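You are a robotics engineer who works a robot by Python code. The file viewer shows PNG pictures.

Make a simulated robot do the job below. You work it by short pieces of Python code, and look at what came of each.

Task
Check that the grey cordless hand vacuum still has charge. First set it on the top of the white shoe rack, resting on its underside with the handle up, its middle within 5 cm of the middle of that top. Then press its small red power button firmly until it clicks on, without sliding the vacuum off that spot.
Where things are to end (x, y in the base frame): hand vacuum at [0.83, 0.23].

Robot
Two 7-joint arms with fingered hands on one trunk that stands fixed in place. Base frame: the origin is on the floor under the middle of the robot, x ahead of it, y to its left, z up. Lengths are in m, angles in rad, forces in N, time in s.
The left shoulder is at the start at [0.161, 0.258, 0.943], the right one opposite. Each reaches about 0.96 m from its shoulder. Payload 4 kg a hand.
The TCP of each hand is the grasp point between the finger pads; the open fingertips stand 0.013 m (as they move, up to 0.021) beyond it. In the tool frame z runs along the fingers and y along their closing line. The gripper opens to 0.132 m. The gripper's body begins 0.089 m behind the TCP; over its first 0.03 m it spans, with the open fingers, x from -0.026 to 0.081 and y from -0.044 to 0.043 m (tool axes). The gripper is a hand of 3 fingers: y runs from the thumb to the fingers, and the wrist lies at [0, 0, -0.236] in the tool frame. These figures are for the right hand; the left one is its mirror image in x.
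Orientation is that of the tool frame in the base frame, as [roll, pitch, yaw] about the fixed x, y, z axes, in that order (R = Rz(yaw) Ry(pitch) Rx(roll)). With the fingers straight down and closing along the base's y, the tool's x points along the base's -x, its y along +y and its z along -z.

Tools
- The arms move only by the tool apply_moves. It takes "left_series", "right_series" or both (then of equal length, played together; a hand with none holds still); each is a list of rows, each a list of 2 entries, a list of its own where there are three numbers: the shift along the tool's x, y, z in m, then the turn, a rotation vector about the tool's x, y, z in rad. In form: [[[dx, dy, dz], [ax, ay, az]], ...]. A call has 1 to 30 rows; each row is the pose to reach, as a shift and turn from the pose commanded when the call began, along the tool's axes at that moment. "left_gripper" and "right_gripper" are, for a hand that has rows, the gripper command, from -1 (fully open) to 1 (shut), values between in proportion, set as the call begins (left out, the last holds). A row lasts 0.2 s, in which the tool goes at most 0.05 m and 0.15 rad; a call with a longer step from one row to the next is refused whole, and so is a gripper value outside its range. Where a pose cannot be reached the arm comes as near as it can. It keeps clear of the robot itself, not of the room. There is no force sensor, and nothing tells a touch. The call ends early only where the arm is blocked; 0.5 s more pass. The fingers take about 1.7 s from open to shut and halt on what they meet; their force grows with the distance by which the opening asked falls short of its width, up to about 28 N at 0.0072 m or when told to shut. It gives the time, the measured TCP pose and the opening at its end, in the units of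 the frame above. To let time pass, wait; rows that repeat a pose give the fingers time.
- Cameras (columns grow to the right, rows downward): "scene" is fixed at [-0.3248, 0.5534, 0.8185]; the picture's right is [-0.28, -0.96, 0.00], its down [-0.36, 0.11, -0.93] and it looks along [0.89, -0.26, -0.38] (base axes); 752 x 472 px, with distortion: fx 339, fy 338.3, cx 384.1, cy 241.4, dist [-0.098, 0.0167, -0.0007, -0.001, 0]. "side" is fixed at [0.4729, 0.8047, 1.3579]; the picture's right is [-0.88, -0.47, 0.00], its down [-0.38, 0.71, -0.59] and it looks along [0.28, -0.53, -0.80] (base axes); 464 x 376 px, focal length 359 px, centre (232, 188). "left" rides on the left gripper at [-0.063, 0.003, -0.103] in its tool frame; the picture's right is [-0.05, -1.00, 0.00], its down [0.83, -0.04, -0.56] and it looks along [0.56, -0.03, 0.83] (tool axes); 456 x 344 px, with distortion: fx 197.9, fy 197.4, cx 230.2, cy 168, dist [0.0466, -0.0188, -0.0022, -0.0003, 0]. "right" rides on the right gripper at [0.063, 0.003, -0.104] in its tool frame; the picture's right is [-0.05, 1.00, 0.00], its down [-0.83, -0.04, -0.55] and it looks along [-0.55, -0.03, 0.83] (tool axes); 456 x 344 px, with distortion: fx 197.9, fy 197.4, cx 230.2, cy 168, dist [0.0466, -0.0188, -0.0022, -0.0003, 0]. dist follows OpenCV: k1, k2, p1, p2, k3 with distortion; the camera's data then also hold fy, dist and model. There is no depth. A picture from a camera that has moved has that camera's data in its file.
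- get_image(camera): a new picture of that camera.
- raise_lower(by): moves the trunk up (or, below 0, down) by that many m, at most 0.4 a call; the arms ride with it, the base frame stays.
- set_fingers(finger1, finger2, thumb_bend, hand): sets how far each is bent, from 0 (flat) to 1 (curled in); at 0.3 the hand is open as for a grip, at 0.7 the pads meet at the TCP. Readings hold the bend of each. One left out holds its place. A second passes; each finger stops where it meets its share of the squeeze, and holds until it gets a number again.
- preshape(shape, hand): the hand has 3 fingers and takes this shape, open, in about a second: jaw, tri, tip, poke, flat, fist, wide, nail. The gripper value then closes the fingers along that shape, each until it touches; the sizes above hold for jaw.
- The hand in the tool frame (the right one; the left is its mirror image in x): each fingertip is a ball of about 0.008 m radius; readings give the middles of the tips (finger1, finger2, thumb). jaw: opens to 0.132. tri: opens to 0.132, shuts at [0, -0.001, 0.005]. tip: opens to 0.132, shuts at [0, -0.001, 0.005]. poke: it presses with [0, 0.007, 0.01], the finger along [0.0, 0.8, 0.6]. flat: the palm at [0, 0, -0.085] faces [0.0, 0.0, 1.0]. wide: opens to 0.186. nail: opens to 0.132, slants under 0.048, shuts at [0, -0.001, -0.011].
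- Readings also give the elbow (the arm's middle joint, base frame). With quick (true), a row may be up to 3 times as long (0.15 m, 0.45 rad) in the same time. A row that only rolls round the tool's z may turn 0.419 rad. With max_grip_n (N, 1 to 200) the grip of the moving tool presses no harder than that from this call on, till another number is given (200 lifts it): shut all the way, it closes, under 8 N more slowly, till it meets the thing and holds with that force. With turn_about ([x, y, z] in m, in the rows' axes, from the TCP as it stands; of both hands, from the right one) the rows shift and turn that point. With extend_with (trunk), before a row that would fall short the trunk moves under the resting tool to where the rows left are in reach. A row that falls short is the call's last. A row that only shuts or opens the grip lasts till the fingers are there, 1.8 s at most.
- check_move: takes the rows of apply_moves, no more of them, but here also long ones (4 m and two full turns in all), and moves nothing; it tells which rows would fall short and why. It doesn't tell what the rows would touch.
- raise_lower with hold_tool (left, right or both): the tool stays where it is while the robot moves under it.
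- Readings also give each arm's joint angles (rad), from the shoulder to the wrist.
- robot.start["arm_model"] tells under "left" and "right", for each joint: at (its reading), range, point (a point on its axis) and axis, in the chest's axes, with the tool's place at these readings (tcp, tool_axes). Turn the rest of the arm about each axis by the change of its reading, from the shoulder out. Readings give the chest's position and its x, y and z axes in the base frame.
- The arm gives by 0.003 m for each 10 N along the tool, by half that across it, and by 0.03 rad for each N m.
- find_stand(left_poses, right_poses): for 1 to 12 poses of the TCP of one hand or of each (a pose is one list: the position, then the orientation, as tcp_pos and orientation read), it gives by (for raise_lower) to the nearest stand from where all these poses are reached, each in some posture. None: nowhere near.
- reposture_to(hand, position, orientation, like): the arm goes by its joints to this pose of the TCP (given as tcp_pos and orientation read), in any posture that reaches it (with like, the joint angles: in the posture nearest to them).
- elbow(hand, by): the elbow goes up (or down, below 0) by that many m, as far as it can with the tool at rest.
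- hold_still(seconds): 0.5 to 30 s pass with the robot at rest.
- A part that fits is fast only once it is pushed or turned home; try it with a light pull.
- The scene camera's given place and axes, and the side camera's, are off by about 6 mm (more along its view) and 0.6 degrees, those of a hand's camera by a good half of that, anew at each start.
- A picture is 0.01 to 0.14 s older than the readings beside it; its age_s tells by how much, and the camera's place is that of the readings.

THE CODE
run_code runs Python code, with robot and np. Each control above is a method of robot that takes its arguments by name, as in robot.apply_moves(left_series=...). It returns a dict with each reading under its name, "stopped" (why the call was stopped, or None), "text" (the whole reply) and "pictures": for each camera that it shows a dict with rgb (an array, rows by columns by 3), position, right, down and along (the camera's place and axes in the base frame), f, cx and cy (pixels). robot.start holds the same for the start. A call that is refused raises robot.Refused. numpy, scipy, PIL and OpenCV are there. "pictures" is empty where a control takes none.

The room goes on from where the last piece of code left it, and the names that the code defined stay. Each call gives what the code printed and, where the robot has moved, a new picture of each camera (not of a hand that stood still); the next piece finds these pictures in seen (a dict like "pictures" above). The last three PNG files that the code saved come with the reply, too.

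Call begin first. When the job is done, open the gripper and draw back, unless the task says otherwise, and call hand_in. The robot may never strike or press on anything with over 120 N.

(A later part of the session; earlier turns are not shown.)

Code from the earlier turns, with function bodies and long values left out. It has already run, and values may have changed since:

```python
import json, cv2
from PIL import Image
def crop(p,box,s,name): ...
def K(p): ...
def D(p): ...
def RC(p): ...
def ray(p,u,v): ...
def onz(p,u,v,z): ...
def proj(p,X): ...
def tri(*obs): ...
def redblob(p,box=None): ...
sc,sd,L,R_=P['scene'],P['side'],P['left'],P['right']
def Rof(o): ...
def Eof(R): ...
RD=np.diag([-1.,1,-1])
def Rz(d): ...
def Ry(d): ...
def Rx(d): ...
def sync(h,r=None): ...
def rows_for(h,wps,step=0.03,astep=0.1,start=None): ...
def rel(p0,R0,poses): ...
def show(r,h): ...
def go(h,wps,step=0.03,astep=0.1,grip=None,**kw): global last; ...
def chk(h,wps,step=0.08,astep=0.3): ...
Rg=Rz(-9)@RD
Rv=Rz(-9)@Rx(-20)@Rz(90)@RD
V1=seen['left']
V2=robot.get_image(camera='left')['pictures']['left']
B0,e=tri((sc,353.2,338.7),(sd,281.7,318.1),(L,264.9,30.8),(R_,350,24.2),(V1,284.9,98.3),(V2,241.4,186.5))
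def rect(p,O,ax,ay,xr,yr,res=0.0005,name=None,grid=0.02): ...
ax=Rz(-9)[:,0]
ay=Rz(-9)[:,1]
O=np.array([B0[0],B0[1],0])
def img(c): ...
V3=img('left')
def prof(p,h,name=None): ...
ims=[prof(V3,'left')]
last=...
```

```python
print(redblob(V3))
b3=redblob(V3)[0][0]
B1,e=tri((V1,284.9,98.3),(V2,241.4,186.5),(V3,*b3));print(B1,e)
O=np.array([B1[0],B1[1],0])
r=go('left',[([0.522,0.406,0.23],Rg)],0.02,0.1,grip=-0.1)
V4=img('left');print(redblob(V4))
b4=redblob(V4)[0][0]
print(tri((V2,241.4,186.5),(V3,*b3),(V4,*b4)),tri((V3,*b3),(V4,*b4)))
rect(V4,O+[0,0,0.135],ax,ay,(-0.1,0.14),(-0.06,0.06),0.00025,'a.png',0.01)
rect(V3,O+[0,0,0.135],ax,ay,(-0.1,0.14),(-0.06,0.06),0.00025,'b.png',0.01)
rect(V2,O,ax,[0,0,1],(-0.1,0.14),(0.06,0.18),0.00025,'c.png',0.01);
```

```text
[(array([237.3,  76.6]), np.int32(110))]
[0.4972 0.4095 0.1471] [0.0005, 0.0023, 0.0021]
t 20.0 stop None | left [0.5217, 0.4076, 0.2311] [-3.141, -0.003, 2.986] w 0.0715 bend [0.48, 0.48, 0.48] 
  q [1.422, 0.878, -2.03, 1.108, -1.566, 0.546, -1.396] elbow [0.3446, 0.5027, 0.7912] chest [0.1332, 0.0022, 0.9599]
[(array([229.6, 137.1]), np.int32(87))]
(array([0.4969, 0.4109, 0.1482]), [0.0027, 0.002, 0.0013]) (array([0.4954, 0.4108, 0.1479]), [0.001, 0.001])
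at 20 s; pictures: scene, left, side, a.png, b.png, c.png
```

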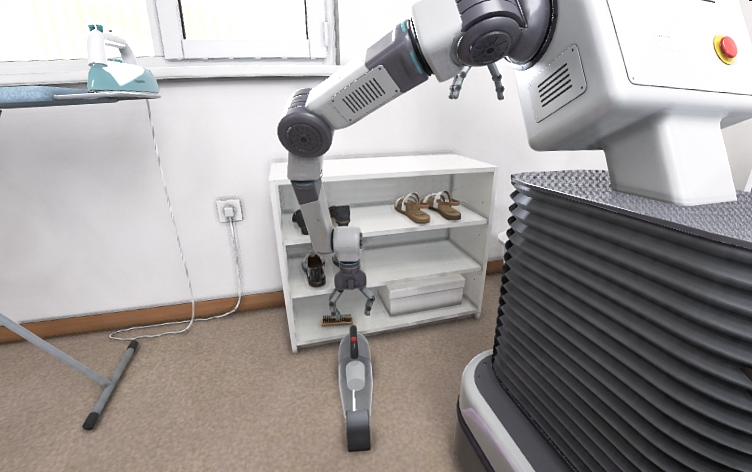

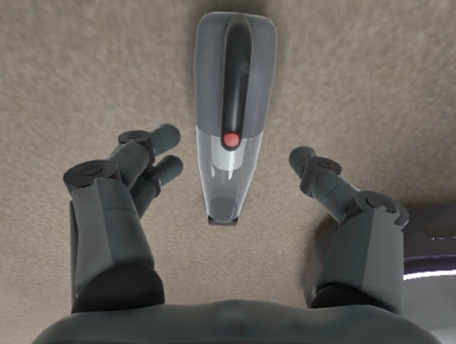

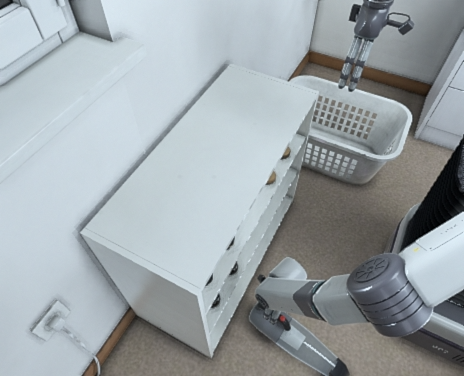

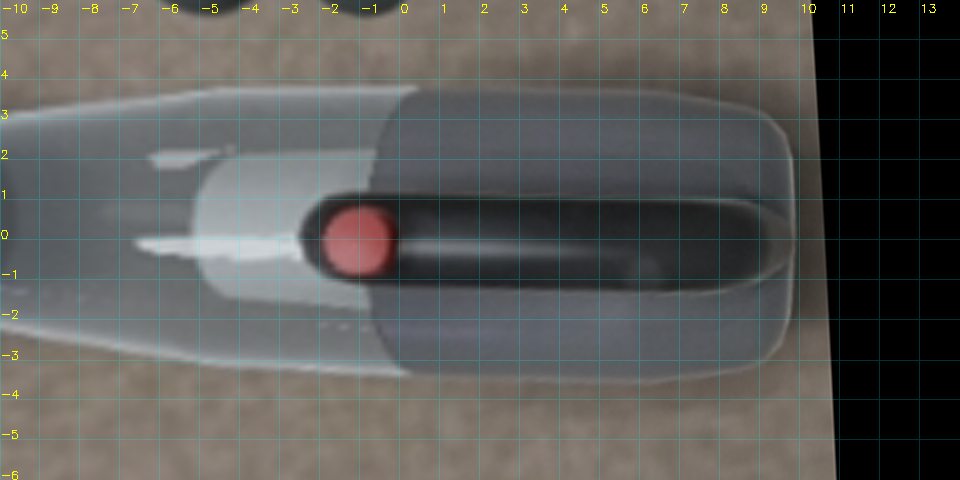

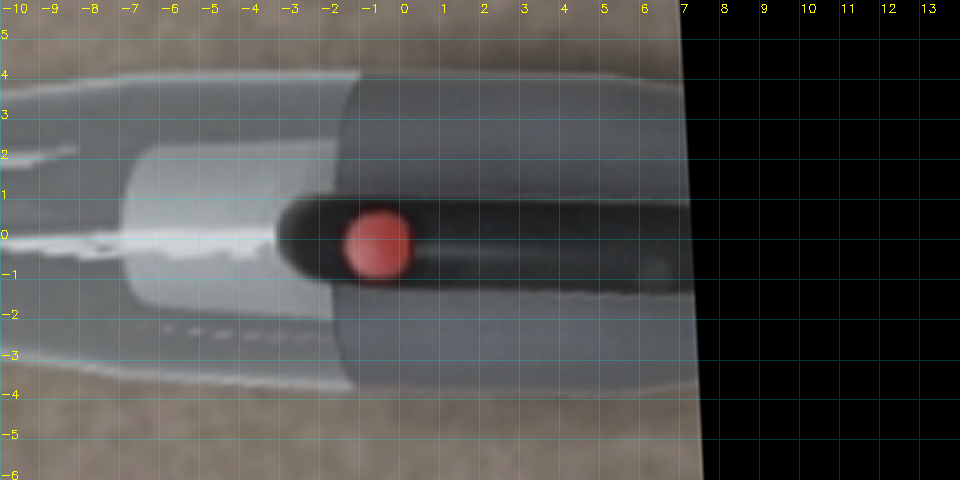

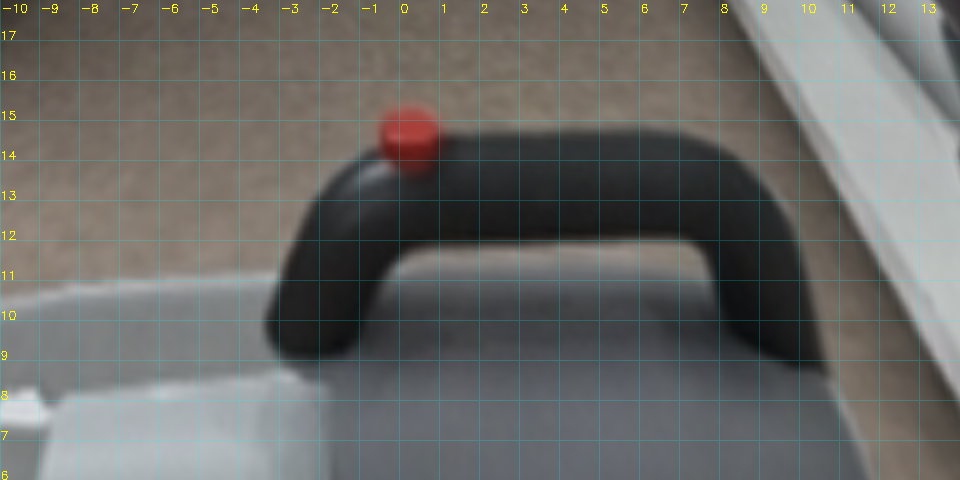

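```python
pos=np.array(last['left_tcp_pos']);Rm=Rof(last['left_orientation'])
tips=pos+np.array(last['left_fingertips'])@Rm.T; print(proj(V4,tips))
im=cv2.resize(V4['rgb'],None,fx=3,fy=3,interpolation=cv2.INTER_CUBIC)
for t in tips:
    u=proj(V4,t)[0]; d=(t-V4['position'])@V4['along']; cv2.circle(im,(int(u[0]*3+1),int(u[1]*3+1)),int(3*198*0.008/d),(255,255,0),1)
Image.fromarray(im[250:700,350:1050]).save('a.png')
chk('right',[([0.52,-0.30,0.90],None)])
go('right',[([0.52,-0.30,0.90],None)],0.04)
Rg=Rz(-10.2)@RD; ax=Rz(-10.2)[:,0];ay=Rz(-10.2)[:,1]
G=O+ax*0.023; print(G)
go('left',[([G[0],G[1]-0.0005,0.16],Rg),([G[0],G[1]-0.0005,0.119],Rg)],0.012)
crop(img('scene'),(310,280,400,370),9,'b.png')
```

```text
[[160.04936225 131.05976865]
 [162.93250332 164.44103695]
 [301.68146259 156.32742648]]
5 every row is in reach
right fingertips at the last pose, as now bent (base frame): [[0.507, -0.227, 0.895], [0.531, -0.227, 0.895], [0.519, -0.376, 0.896]]
t 22.9 stop None | right [0.5175, -0.3012, 0.8994] [-3.14, -0.003, -3.141] w 0.132 bend [0.3, 0.3, 0.3] 
  q [2.365, 1.23, -1.398, 1.953, -1.288, 1.957, 2.358] elbow [0.2957, -0.5689, 0.9905] chest [0.1325, 0.0001, 0.961]
[0.5198365  0.40542705 0.        ]
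t 25.5 stop None | left [0.519, 0.4055, 0.1195] [-3.141, -0.002, 2.964] w 0.0715 bend [0.48, 0.48, 0.48] 
  q [1.063, 0.529, -1.78, 0.442, -1.21, 0.497, -1.951] elbow [0.3254, 0.402, 0.6823] chest [0.1323, -0.0001, 0.9611]
at 25 s; pictures: scene, right, left, side, a.png, b.png
```

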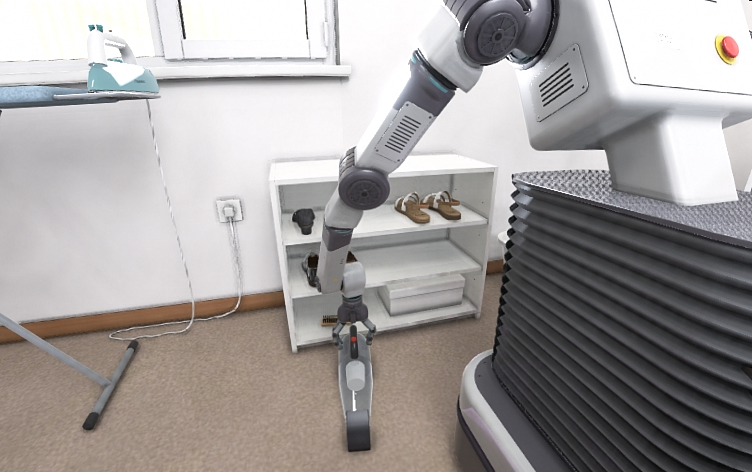

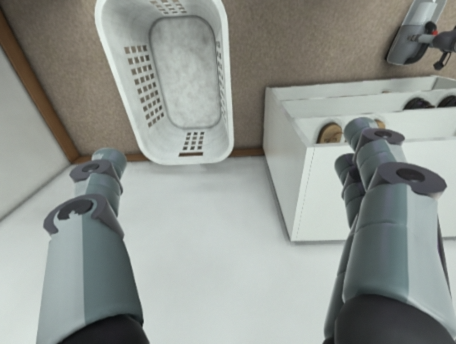

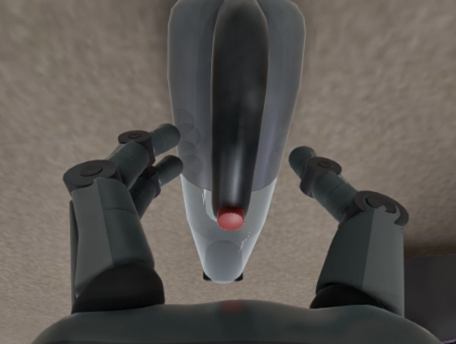

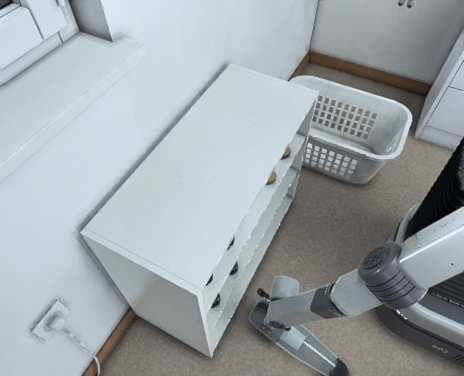

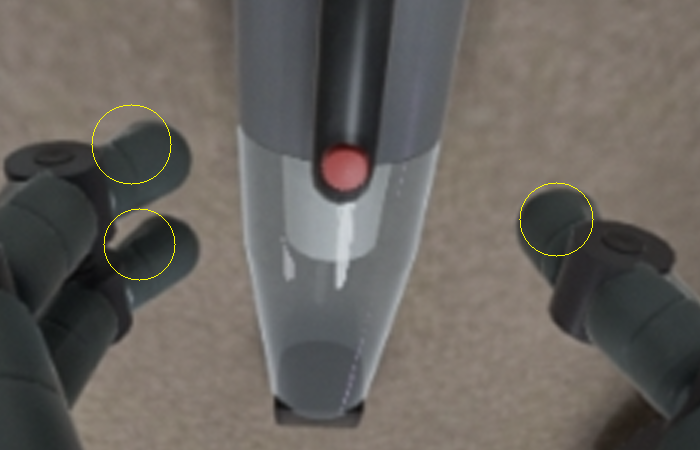

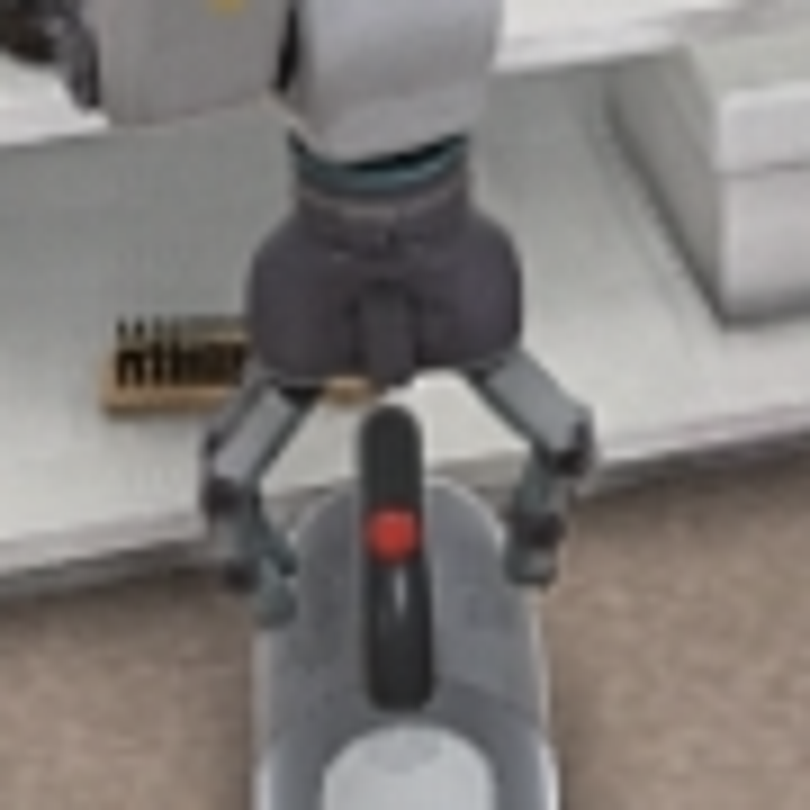

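```python
V5=seen['left'];b5=redblob(V5);print(b5)
print(tri((V2,241.4,186.5),(V3,*b3),(V4,*b4),(V5,*b5[0][0])),tri((V3,*b3),(V5,*b5[0][0])))
go('left',[([G[0],G[1]-0.0005,0.1165],Rg)],0.012)
Z=[[0,0,0],[0,0,0]]
for g in(0.5,0.75,1.0):
    last=robot.apply_moves(left_series=[Z]*3,left_gripper=g)
    print(g,last['left_tcp_pos'],last['left_width'],last['left_bend'],last['left_fingertips'])
crop(img('scene'),(310,280,400,370),9,'b.png')
crop(img('left'),(60,0,400,344),2.5,'a.png')
```

```text
[(array([226.9, 222.4]), np.int32(193)), (array([241. , 215.8]), np.int32(12))]
(array([0.4968, 0.4109, 0.1491]), [0.0031, 0.0018, 0.001, 0.0012]) (array([0.4955, 0.4102, 0.1496]), [0.0004, 0.0004])
t 26.6 stop None | left [0.519, 0.4061, 0.1185] [-3.141, -0.002, 2.966] w 0.0715 bend [0.48, 0.48, 0.48] 
  q [1.058, 0.52, -1.773, 0.424, -1.203, 0.497, -1.965] elbow [0.3227, 0.3994, 0.6796] chest [0.1324, -0.0002, 0.961]
0.5 [0.519, 0.4062, 0.1185] 0.0323 [0.6, 0.6, 0.6] [[-0.0119, 0.0248, 0.0053], [0.012, 0.0236, 0.0045], [-0.0002, -0.0255, 0.0045]]
0.75 [0.52, 0.4066, 0.1186] 0.0169 [0.64, 0.65, 0.65] [[-0.0118, 0.0184, 0.0059], [0.0117, 0.017, 0.0061], [0.0003, -0.0179, 0.0043]]
1.0 [0.5196, 0.4049, 0.1184] 0.0 [0.73, 0.73, 0.73] [[-0.0115, 0.0025, 0.0018], [0.0118, 0.0021, 0.0029], [0.0002, -0.0031, 0.0009]]
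at 32 s; pictures: scene, left, side, b.png, a.png
```

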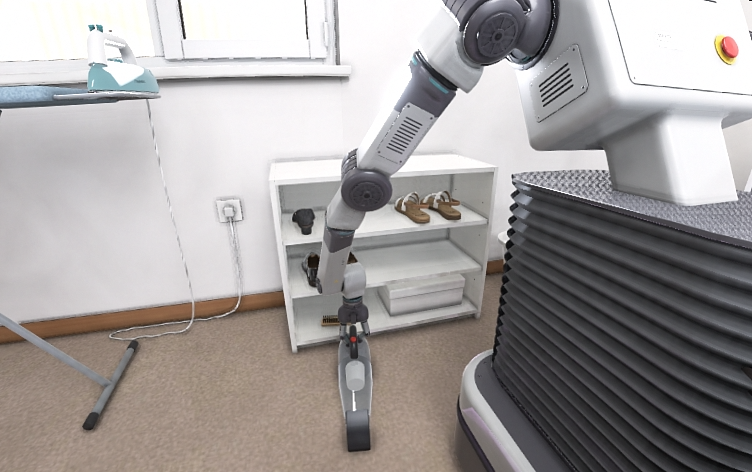

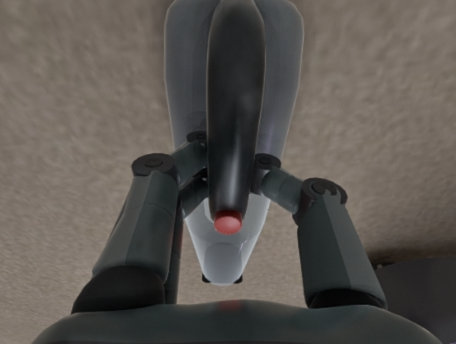

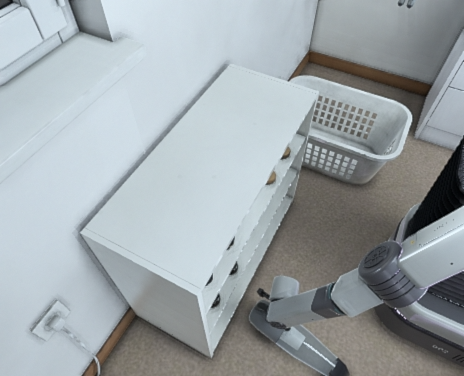

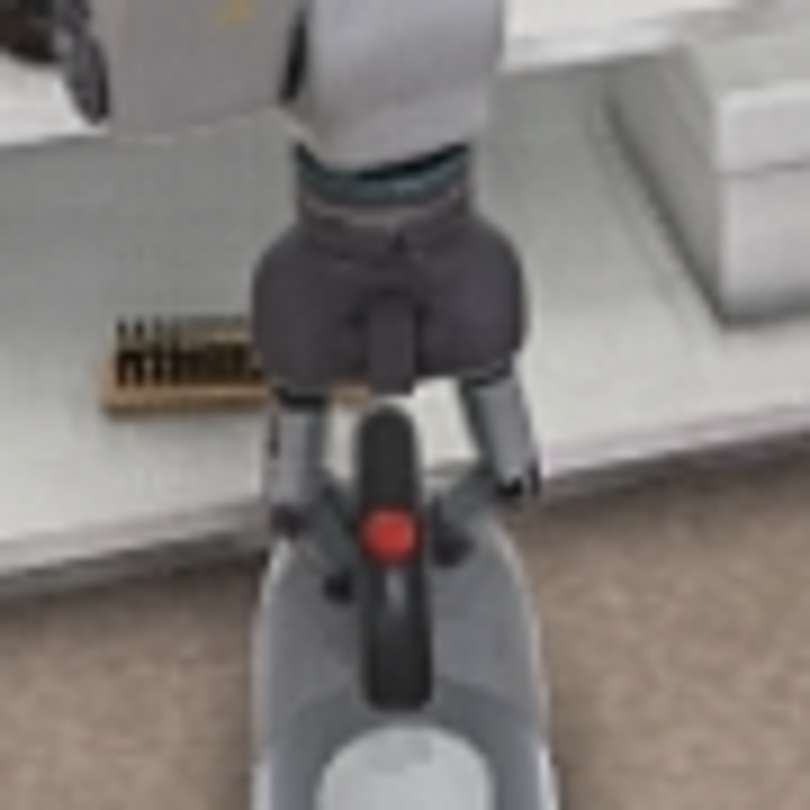

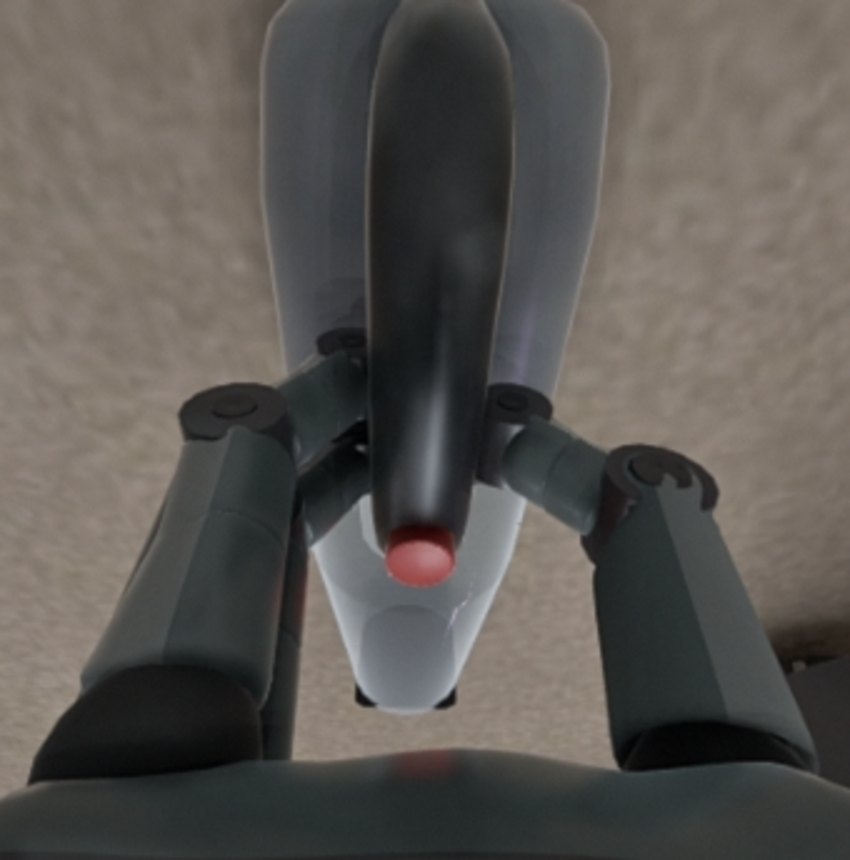

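```python
go('left',[([G[0],G[1],0.16],Rg)],0.005)
print(last['left_fingertips'])
crop(img('scene'),(300,270,420,470),5,'b.png')
crop(img('side'),(230,260,370,376),6,'a.png')
crop(img('right'),(360,0,456,90),8,'c.png')
```

```text
t 34.4 stop None | left [0.519, 0.4058, 0.1617] [-3.138, 0.002, 2.963] w 0.0 bend [0.74, 0.73, 0.73] 
  q [1.208, 0.705, -1.906, 0.778, -1.396, 0.483, -1.658] elbow [0.338, 0.456, 0.7268] chest [0.1321, 0.0007, 0.9596]
[[-0.012, 0.001, 0.0004], [0.0119, 0.0024, 0.0032], [-0.0006, -0.0025, 0.0015]]
at 34 s; pictures: scene, left, side, b.png, a.png, c.png
```

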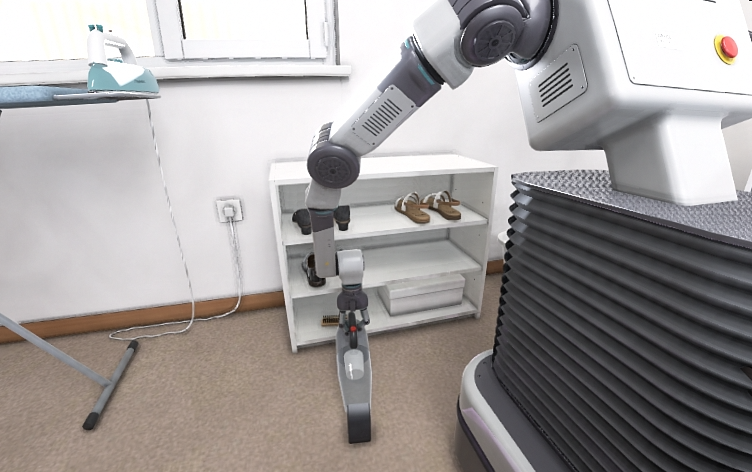

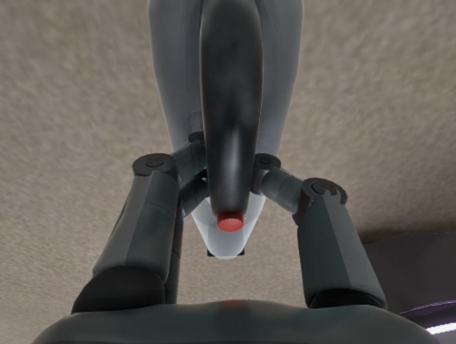

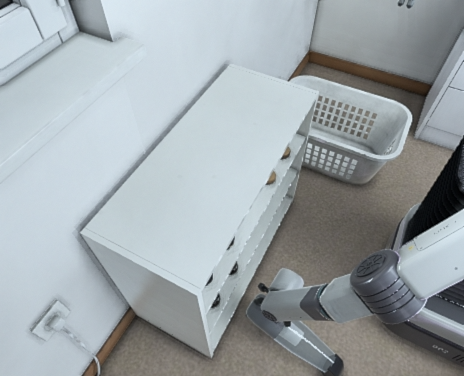

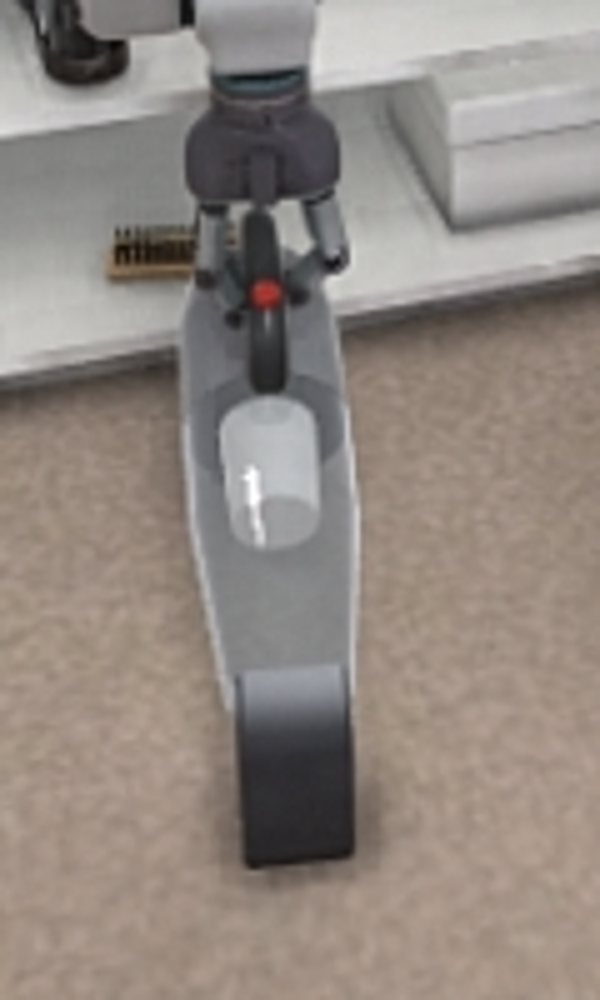

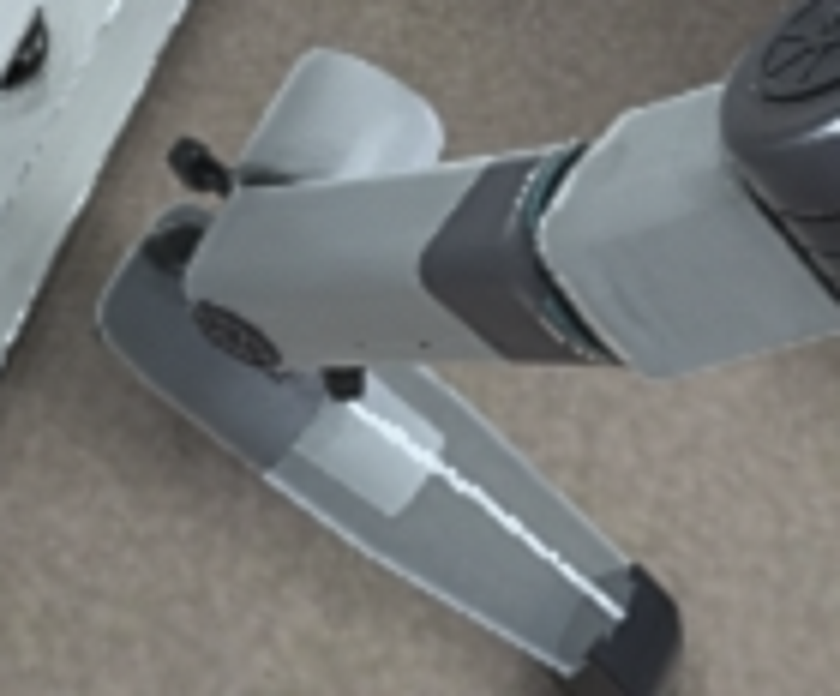

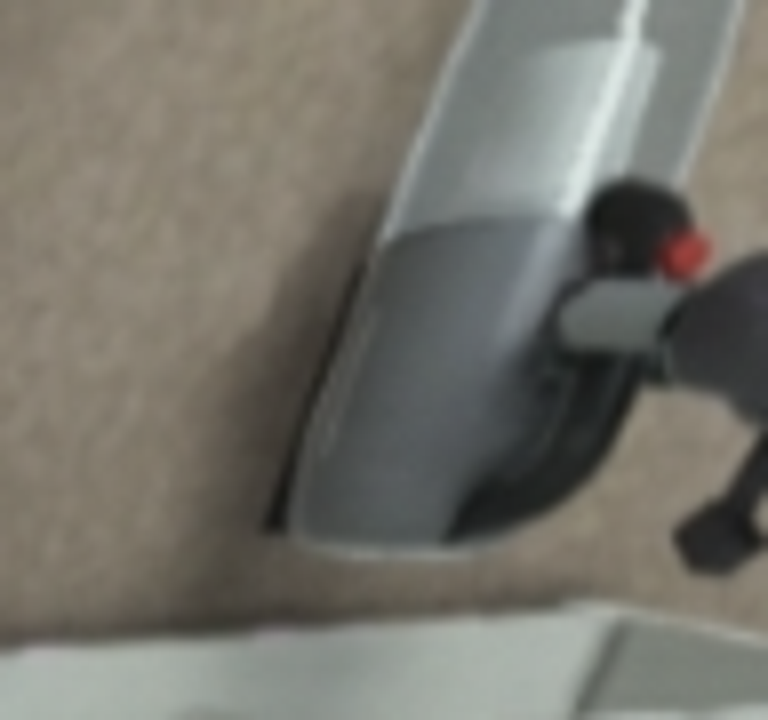

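```python
go('left',[([G[0]-0.01,G[1]+0.002,0.22],Rg)],0.006)
print(last['left_fingertips'])
a,b_,c=img('scene'),img('side'),img('right')
crop(a,(300,250,420,470),4,'b.png')
crop(b_,(230,260,370,376),6,'a.png')
crop(c,(360,0,456,90),8,'c.png')
```

```text
t 37.0 stop None | left [0.5069, 0.4084, 0.2232] [-3.141, 0.001, 2.964] w 0.0 bend [0.74, 0.73, 0.74] 
  q [1.393, 0.876, -2.032, 1.1, -1.573, 0.517, -1.412] elbow [0.3405, 0.5025, 0.788] chest [0.1318, 0.001, 0.9614]
[[-0.012, 0.001, 0.0004], [0.0119, 0.0024, 0.0032], [-0.0006, -0.0025, 0.0015]]
at 37 s; pictures: scene, left, side, b.png, a.png, c.png
```

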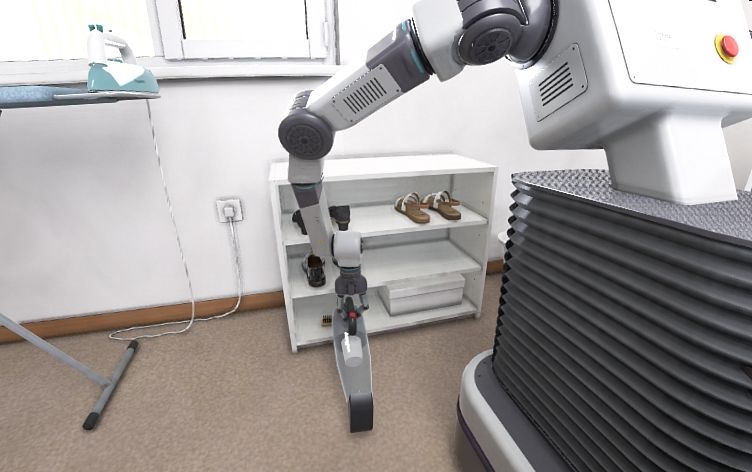

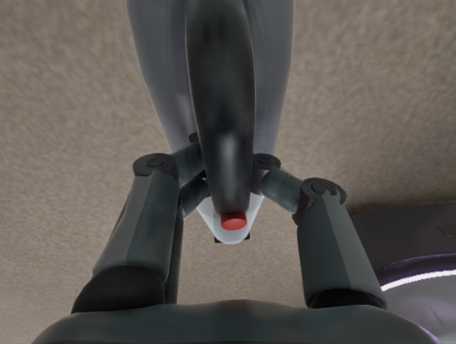

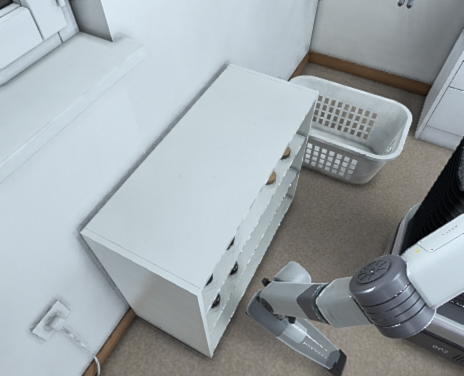

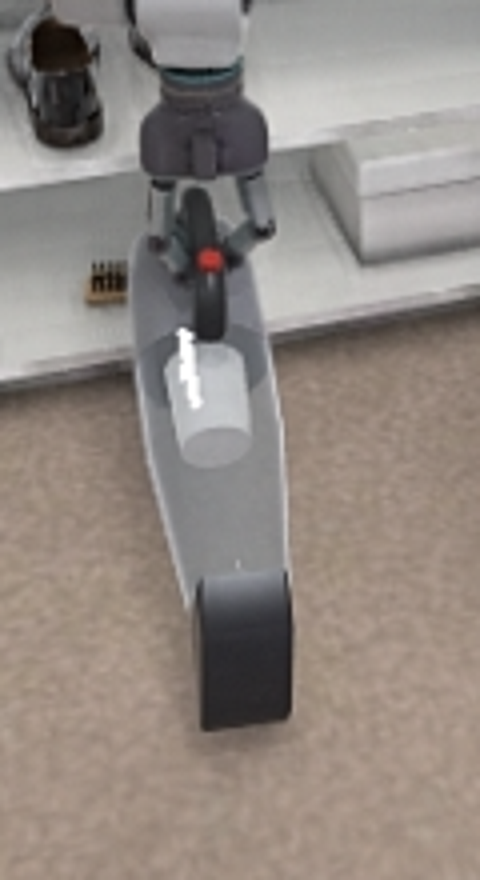

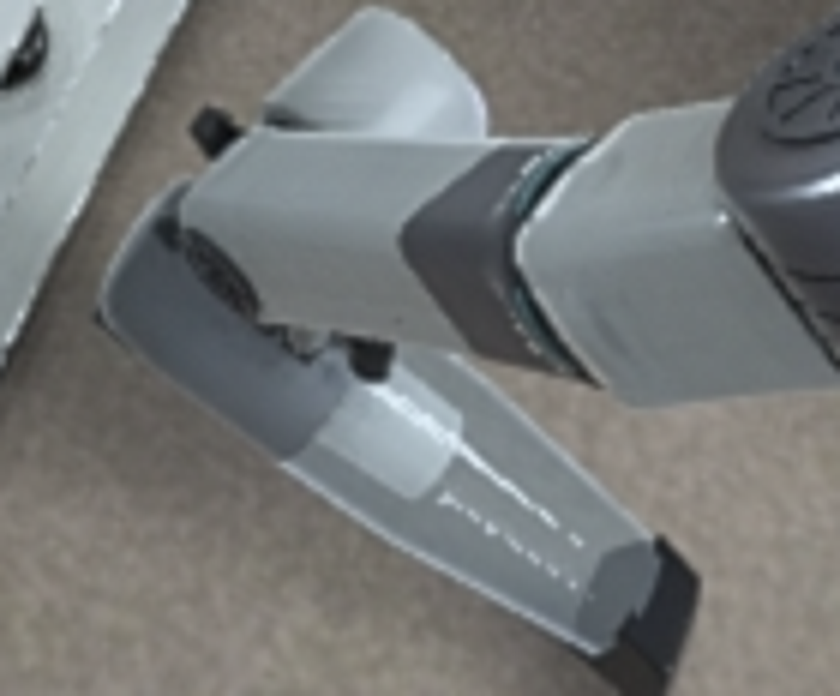

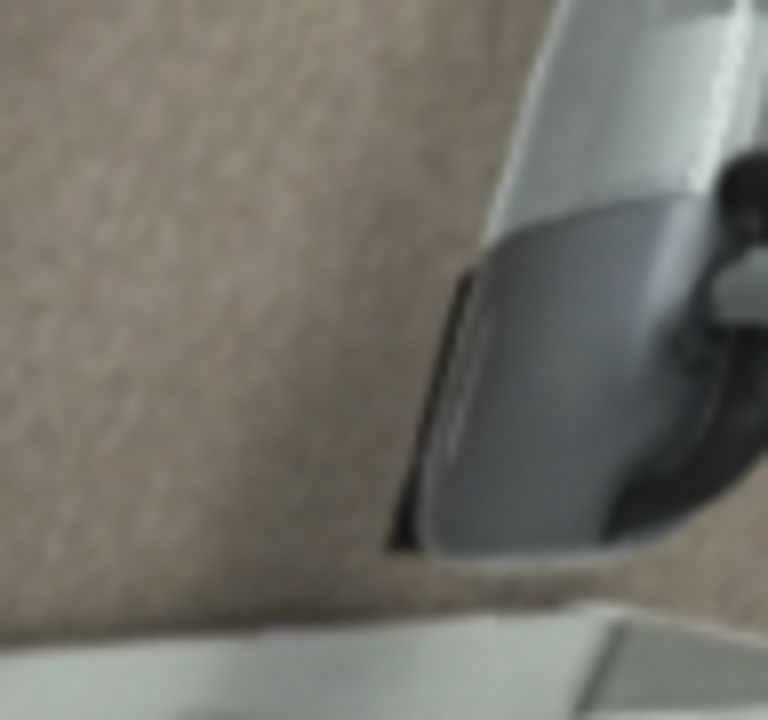

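```python
go('left',[([0.485,0.42,0.36],Rg)],0.012)
print(last['left_fingertips'])
a,b_,c=img('scene'),img('side'),img('right')
crop(a,(300,200,420,420),4,'b.png')
crop(b_,(230,260,370,376),6,'a.png')
crop(c,(360,0,456,90),8,'c.png')
```

```text
t 39.9 stop None | left [0.4846, 0.4216, 0.3647] [-3.141, 0.001, 2.964] w 0.0 bend [0.74, 0.73, 0.73] 
  q [1.714, 1.25, -2.091, 1.634, -1.799, 0.74, -1.234] elbow [0.2815, 0.5728, 0.8854] chest [0.1335, 0.0004, 0.9595]
[[-0.012, 0.001, 0.0004], [0.0119, 0.0024, 0.0032], [-0.0006, -0.0025, 0.0015]]
at 40 s; pictures: scene, left, side, b.png, a.png, c.png
```

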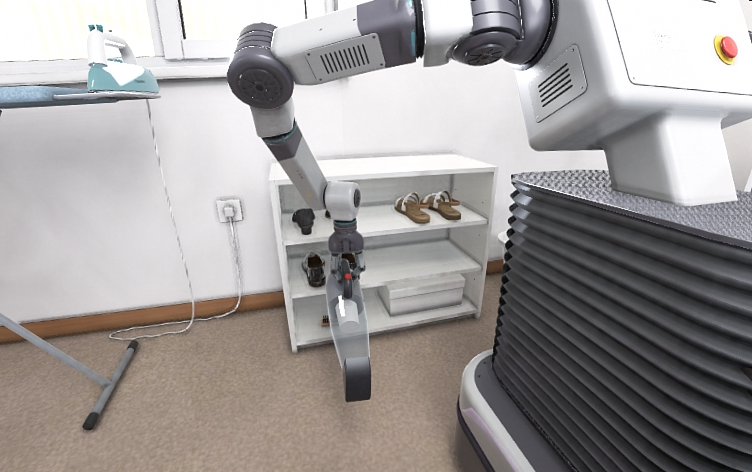

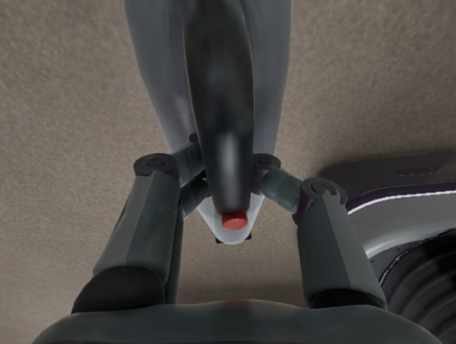

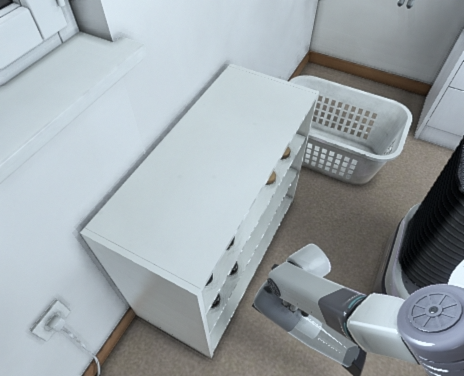

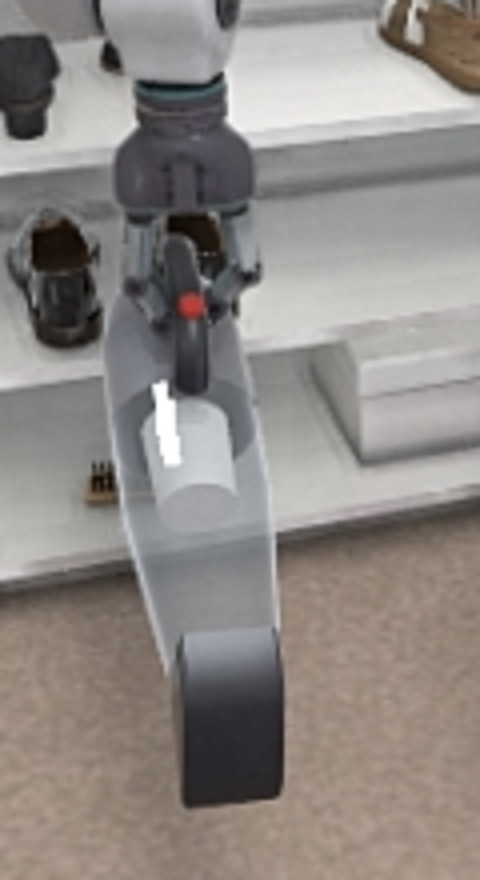

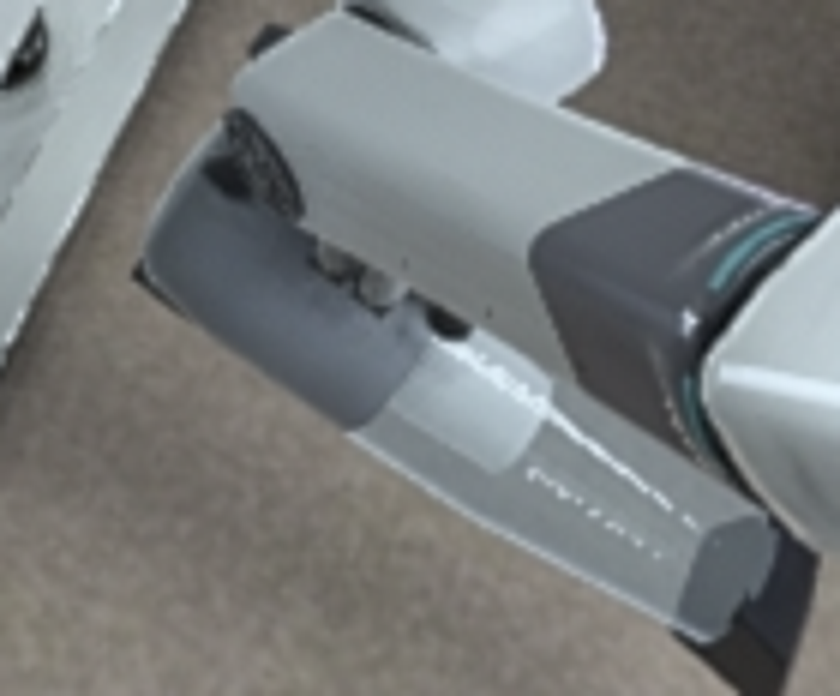

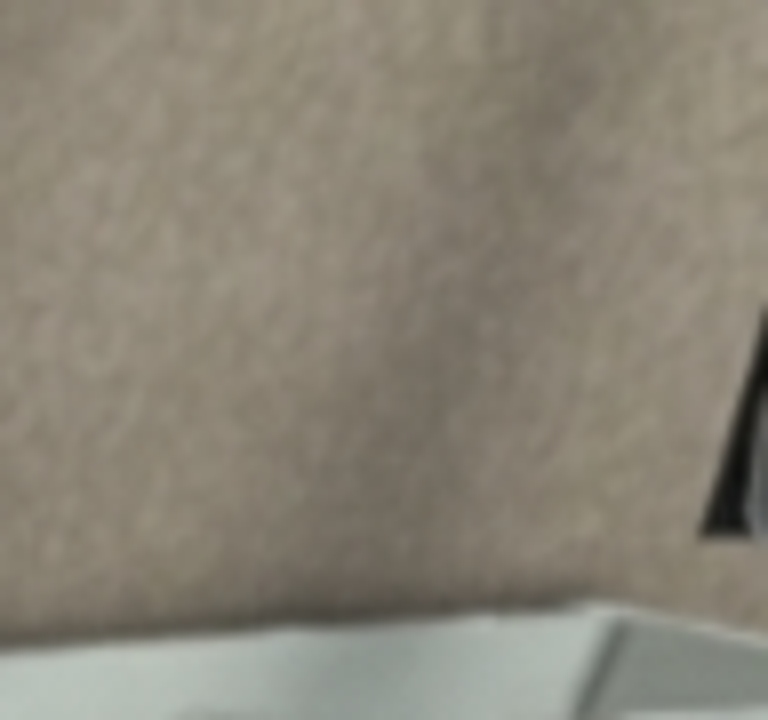

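```python
sync('left')
Rp=Rz(-90)@RD
chk('left',[([0.48,0.42,0.89],Rg),([0.58,0.28,0.89],Rp),([0.825,0.19,0.89],Rp),([0.825,0.19,0.825],Rp),([0.825,0.143,0.743],Rp)],0.07,0.25)
go('left',[([0.48,0.42,0.89],Rg)],0.02)
print(last['left_fingertips'])
```

```text
21 every row is in reach
left fingertips at the last pose, as now bent (base frame): [[0.825, 0.13, 0.739], [0.827, 0.154, 0.737], [0.821, 0.142, 0.738]]
t 46.0 stop None | left [0.4809, 0.4212, 0.8871] [-3.141, -0.001, 2.964] w 0.0 bend [0.74, 0.73, 0.73] 
  q [2.29, 1.56, -1.325, 1.97, -1.367, 2.012, -1.293] elbow [0.1911, 0.5982, 0.9634] chest [0.1305, 0.0008, 0.9623]
[[-0.012, 0.001, 0.0004], [0.0119, 0.002, 0.0029], [-0.0006, -0.0025, 0.0015]]
at 46 s; pictures: scene, left, side
```

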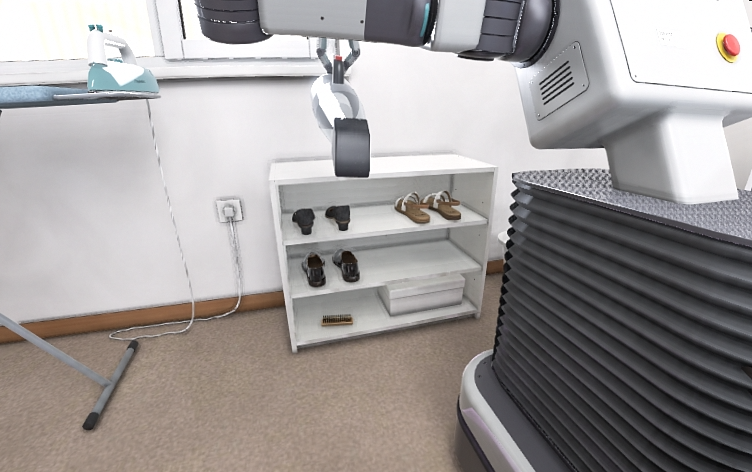

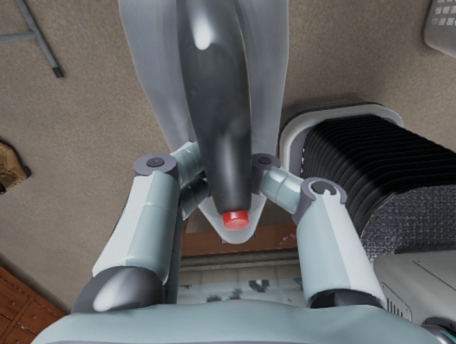

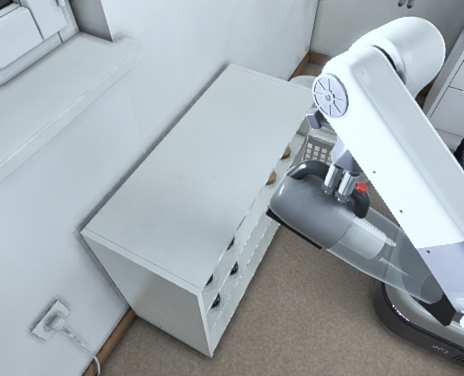

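```python
go('left',[([0.56,0.24,0.89],Rp)],0.015,0.06)
print(last['left_fingertips'])
a,b_=img('scene'),img('side')
crop(a,(270,0,520,200),4,'a.png')
crop(b_,(200,60,464,376),3,'b.png')
```

```text
t 52.1 stop None | left [0.5589, 0.2392, 0.8865] [-3.138, -0.002, 1.567] w 0.0 bend [0.74, 0.73, 0.73] 
  q [2.211, 1.011, -1.328, 1.852, -1.37, 1.915, -2.258] elbow [0.3599, 0.531, 0.9959] chest [0.1279, 0.0004, 0.9694]
[[-0.012, 0.001, 0.0004], [0.0119, 0.002, 0.0029], [0.0003, -0.0025, 0.0007]]
at 52 s; pictures: scene, left, side, a.png, b.png
```

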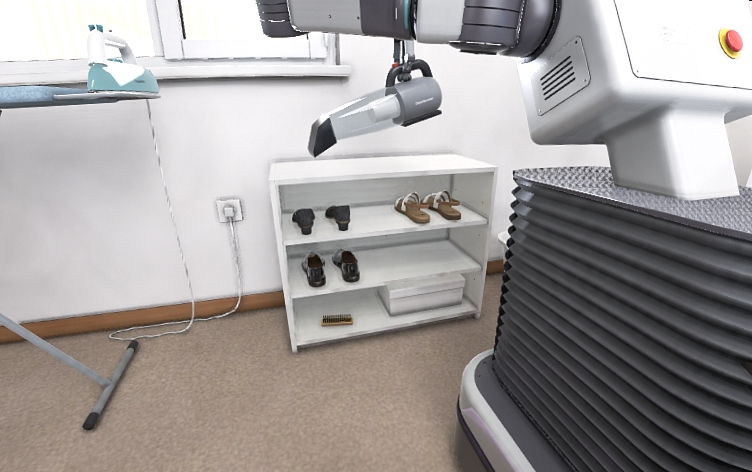

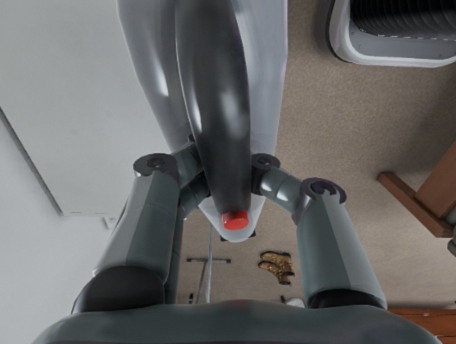

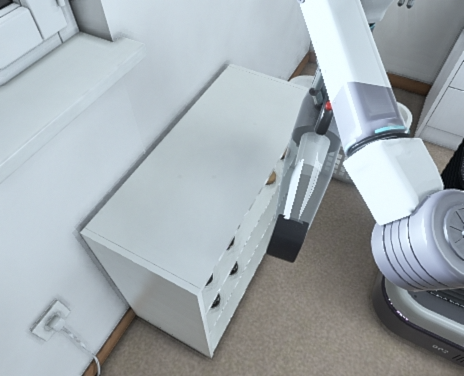

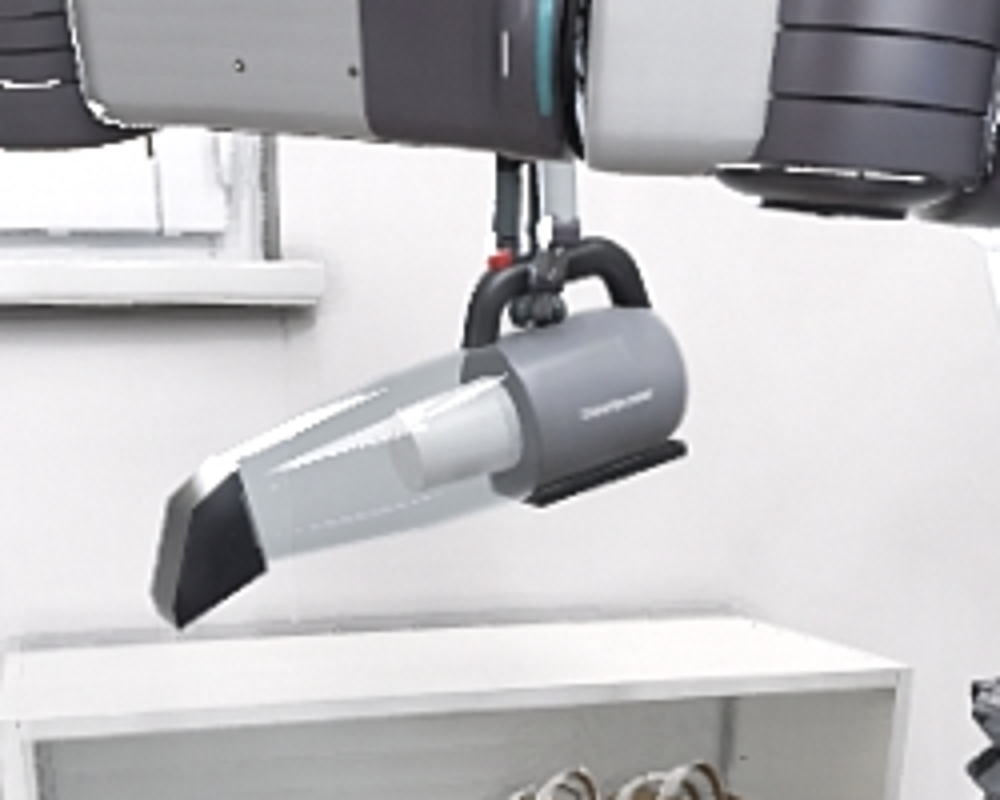

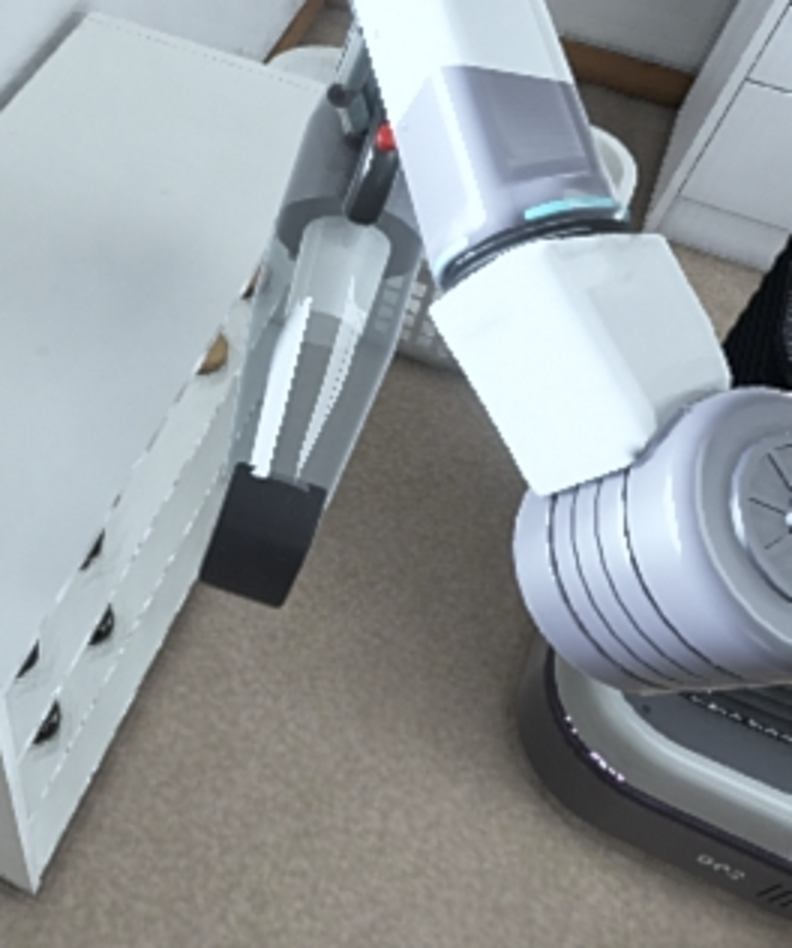

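```python
n1,e1=tri((a,270+180/4-.4,629/4-.4),(b_,200+281/3-.3,60+605/3-.3));print('nozzle tip near corner',n1,e1)
print(redblob(a),redblob(b_))
if n1[2]>0.655:
    go('left',[([0.825,0.19,0.89],Rp)],0.015,0.06)
    go('left',[([0.825,0.19,0.85],Rp)],0.01,0.06)
a,b_=img('scene'),img('side')
crop(a,(270,20,520,200),4,'a.png')
crop(b_,(60,40,340,320),3,'b.png')
```

```text
nozzle tip near corner [0.5085 0.4807 0.7034] [0.0016, 0.0016]
[(array([732.3,  41.3]), np.int32(205)), (array([394.9,  64.9]), np.int32(14))] [(array([328.2, 105.8]), np.int32(23))]
t 56.6 stop None | left [0.825, 0.1888, 0.8868] [-3.138, -0.004, 1.567] w 0.0 bend [0.74, 0.73, 0.74] 
  q [2.283, 0.291, -1.503, 0.578, -1.564, 1.833, -2.848] elbow [0.4821, 0.3252, 1.031] chest [0.1302, -0.0002, 0.9676]
t 58.0 stop None | left [0.8251, 0.1883, 0.8464] [-3.138, -0.004, 1.567] w 0.0 bend [0.74, 0.73, 0.74] 
  q [2.224, 0.335, -1.506, 0.665, -1.567, 1.777, -2.81] elbow [0.4849, 0.3398, 1.013] chest [0.1301, -0.0001, 0.9677]
at 58 s; pictures: scene, left, side, a.png, b.png
```

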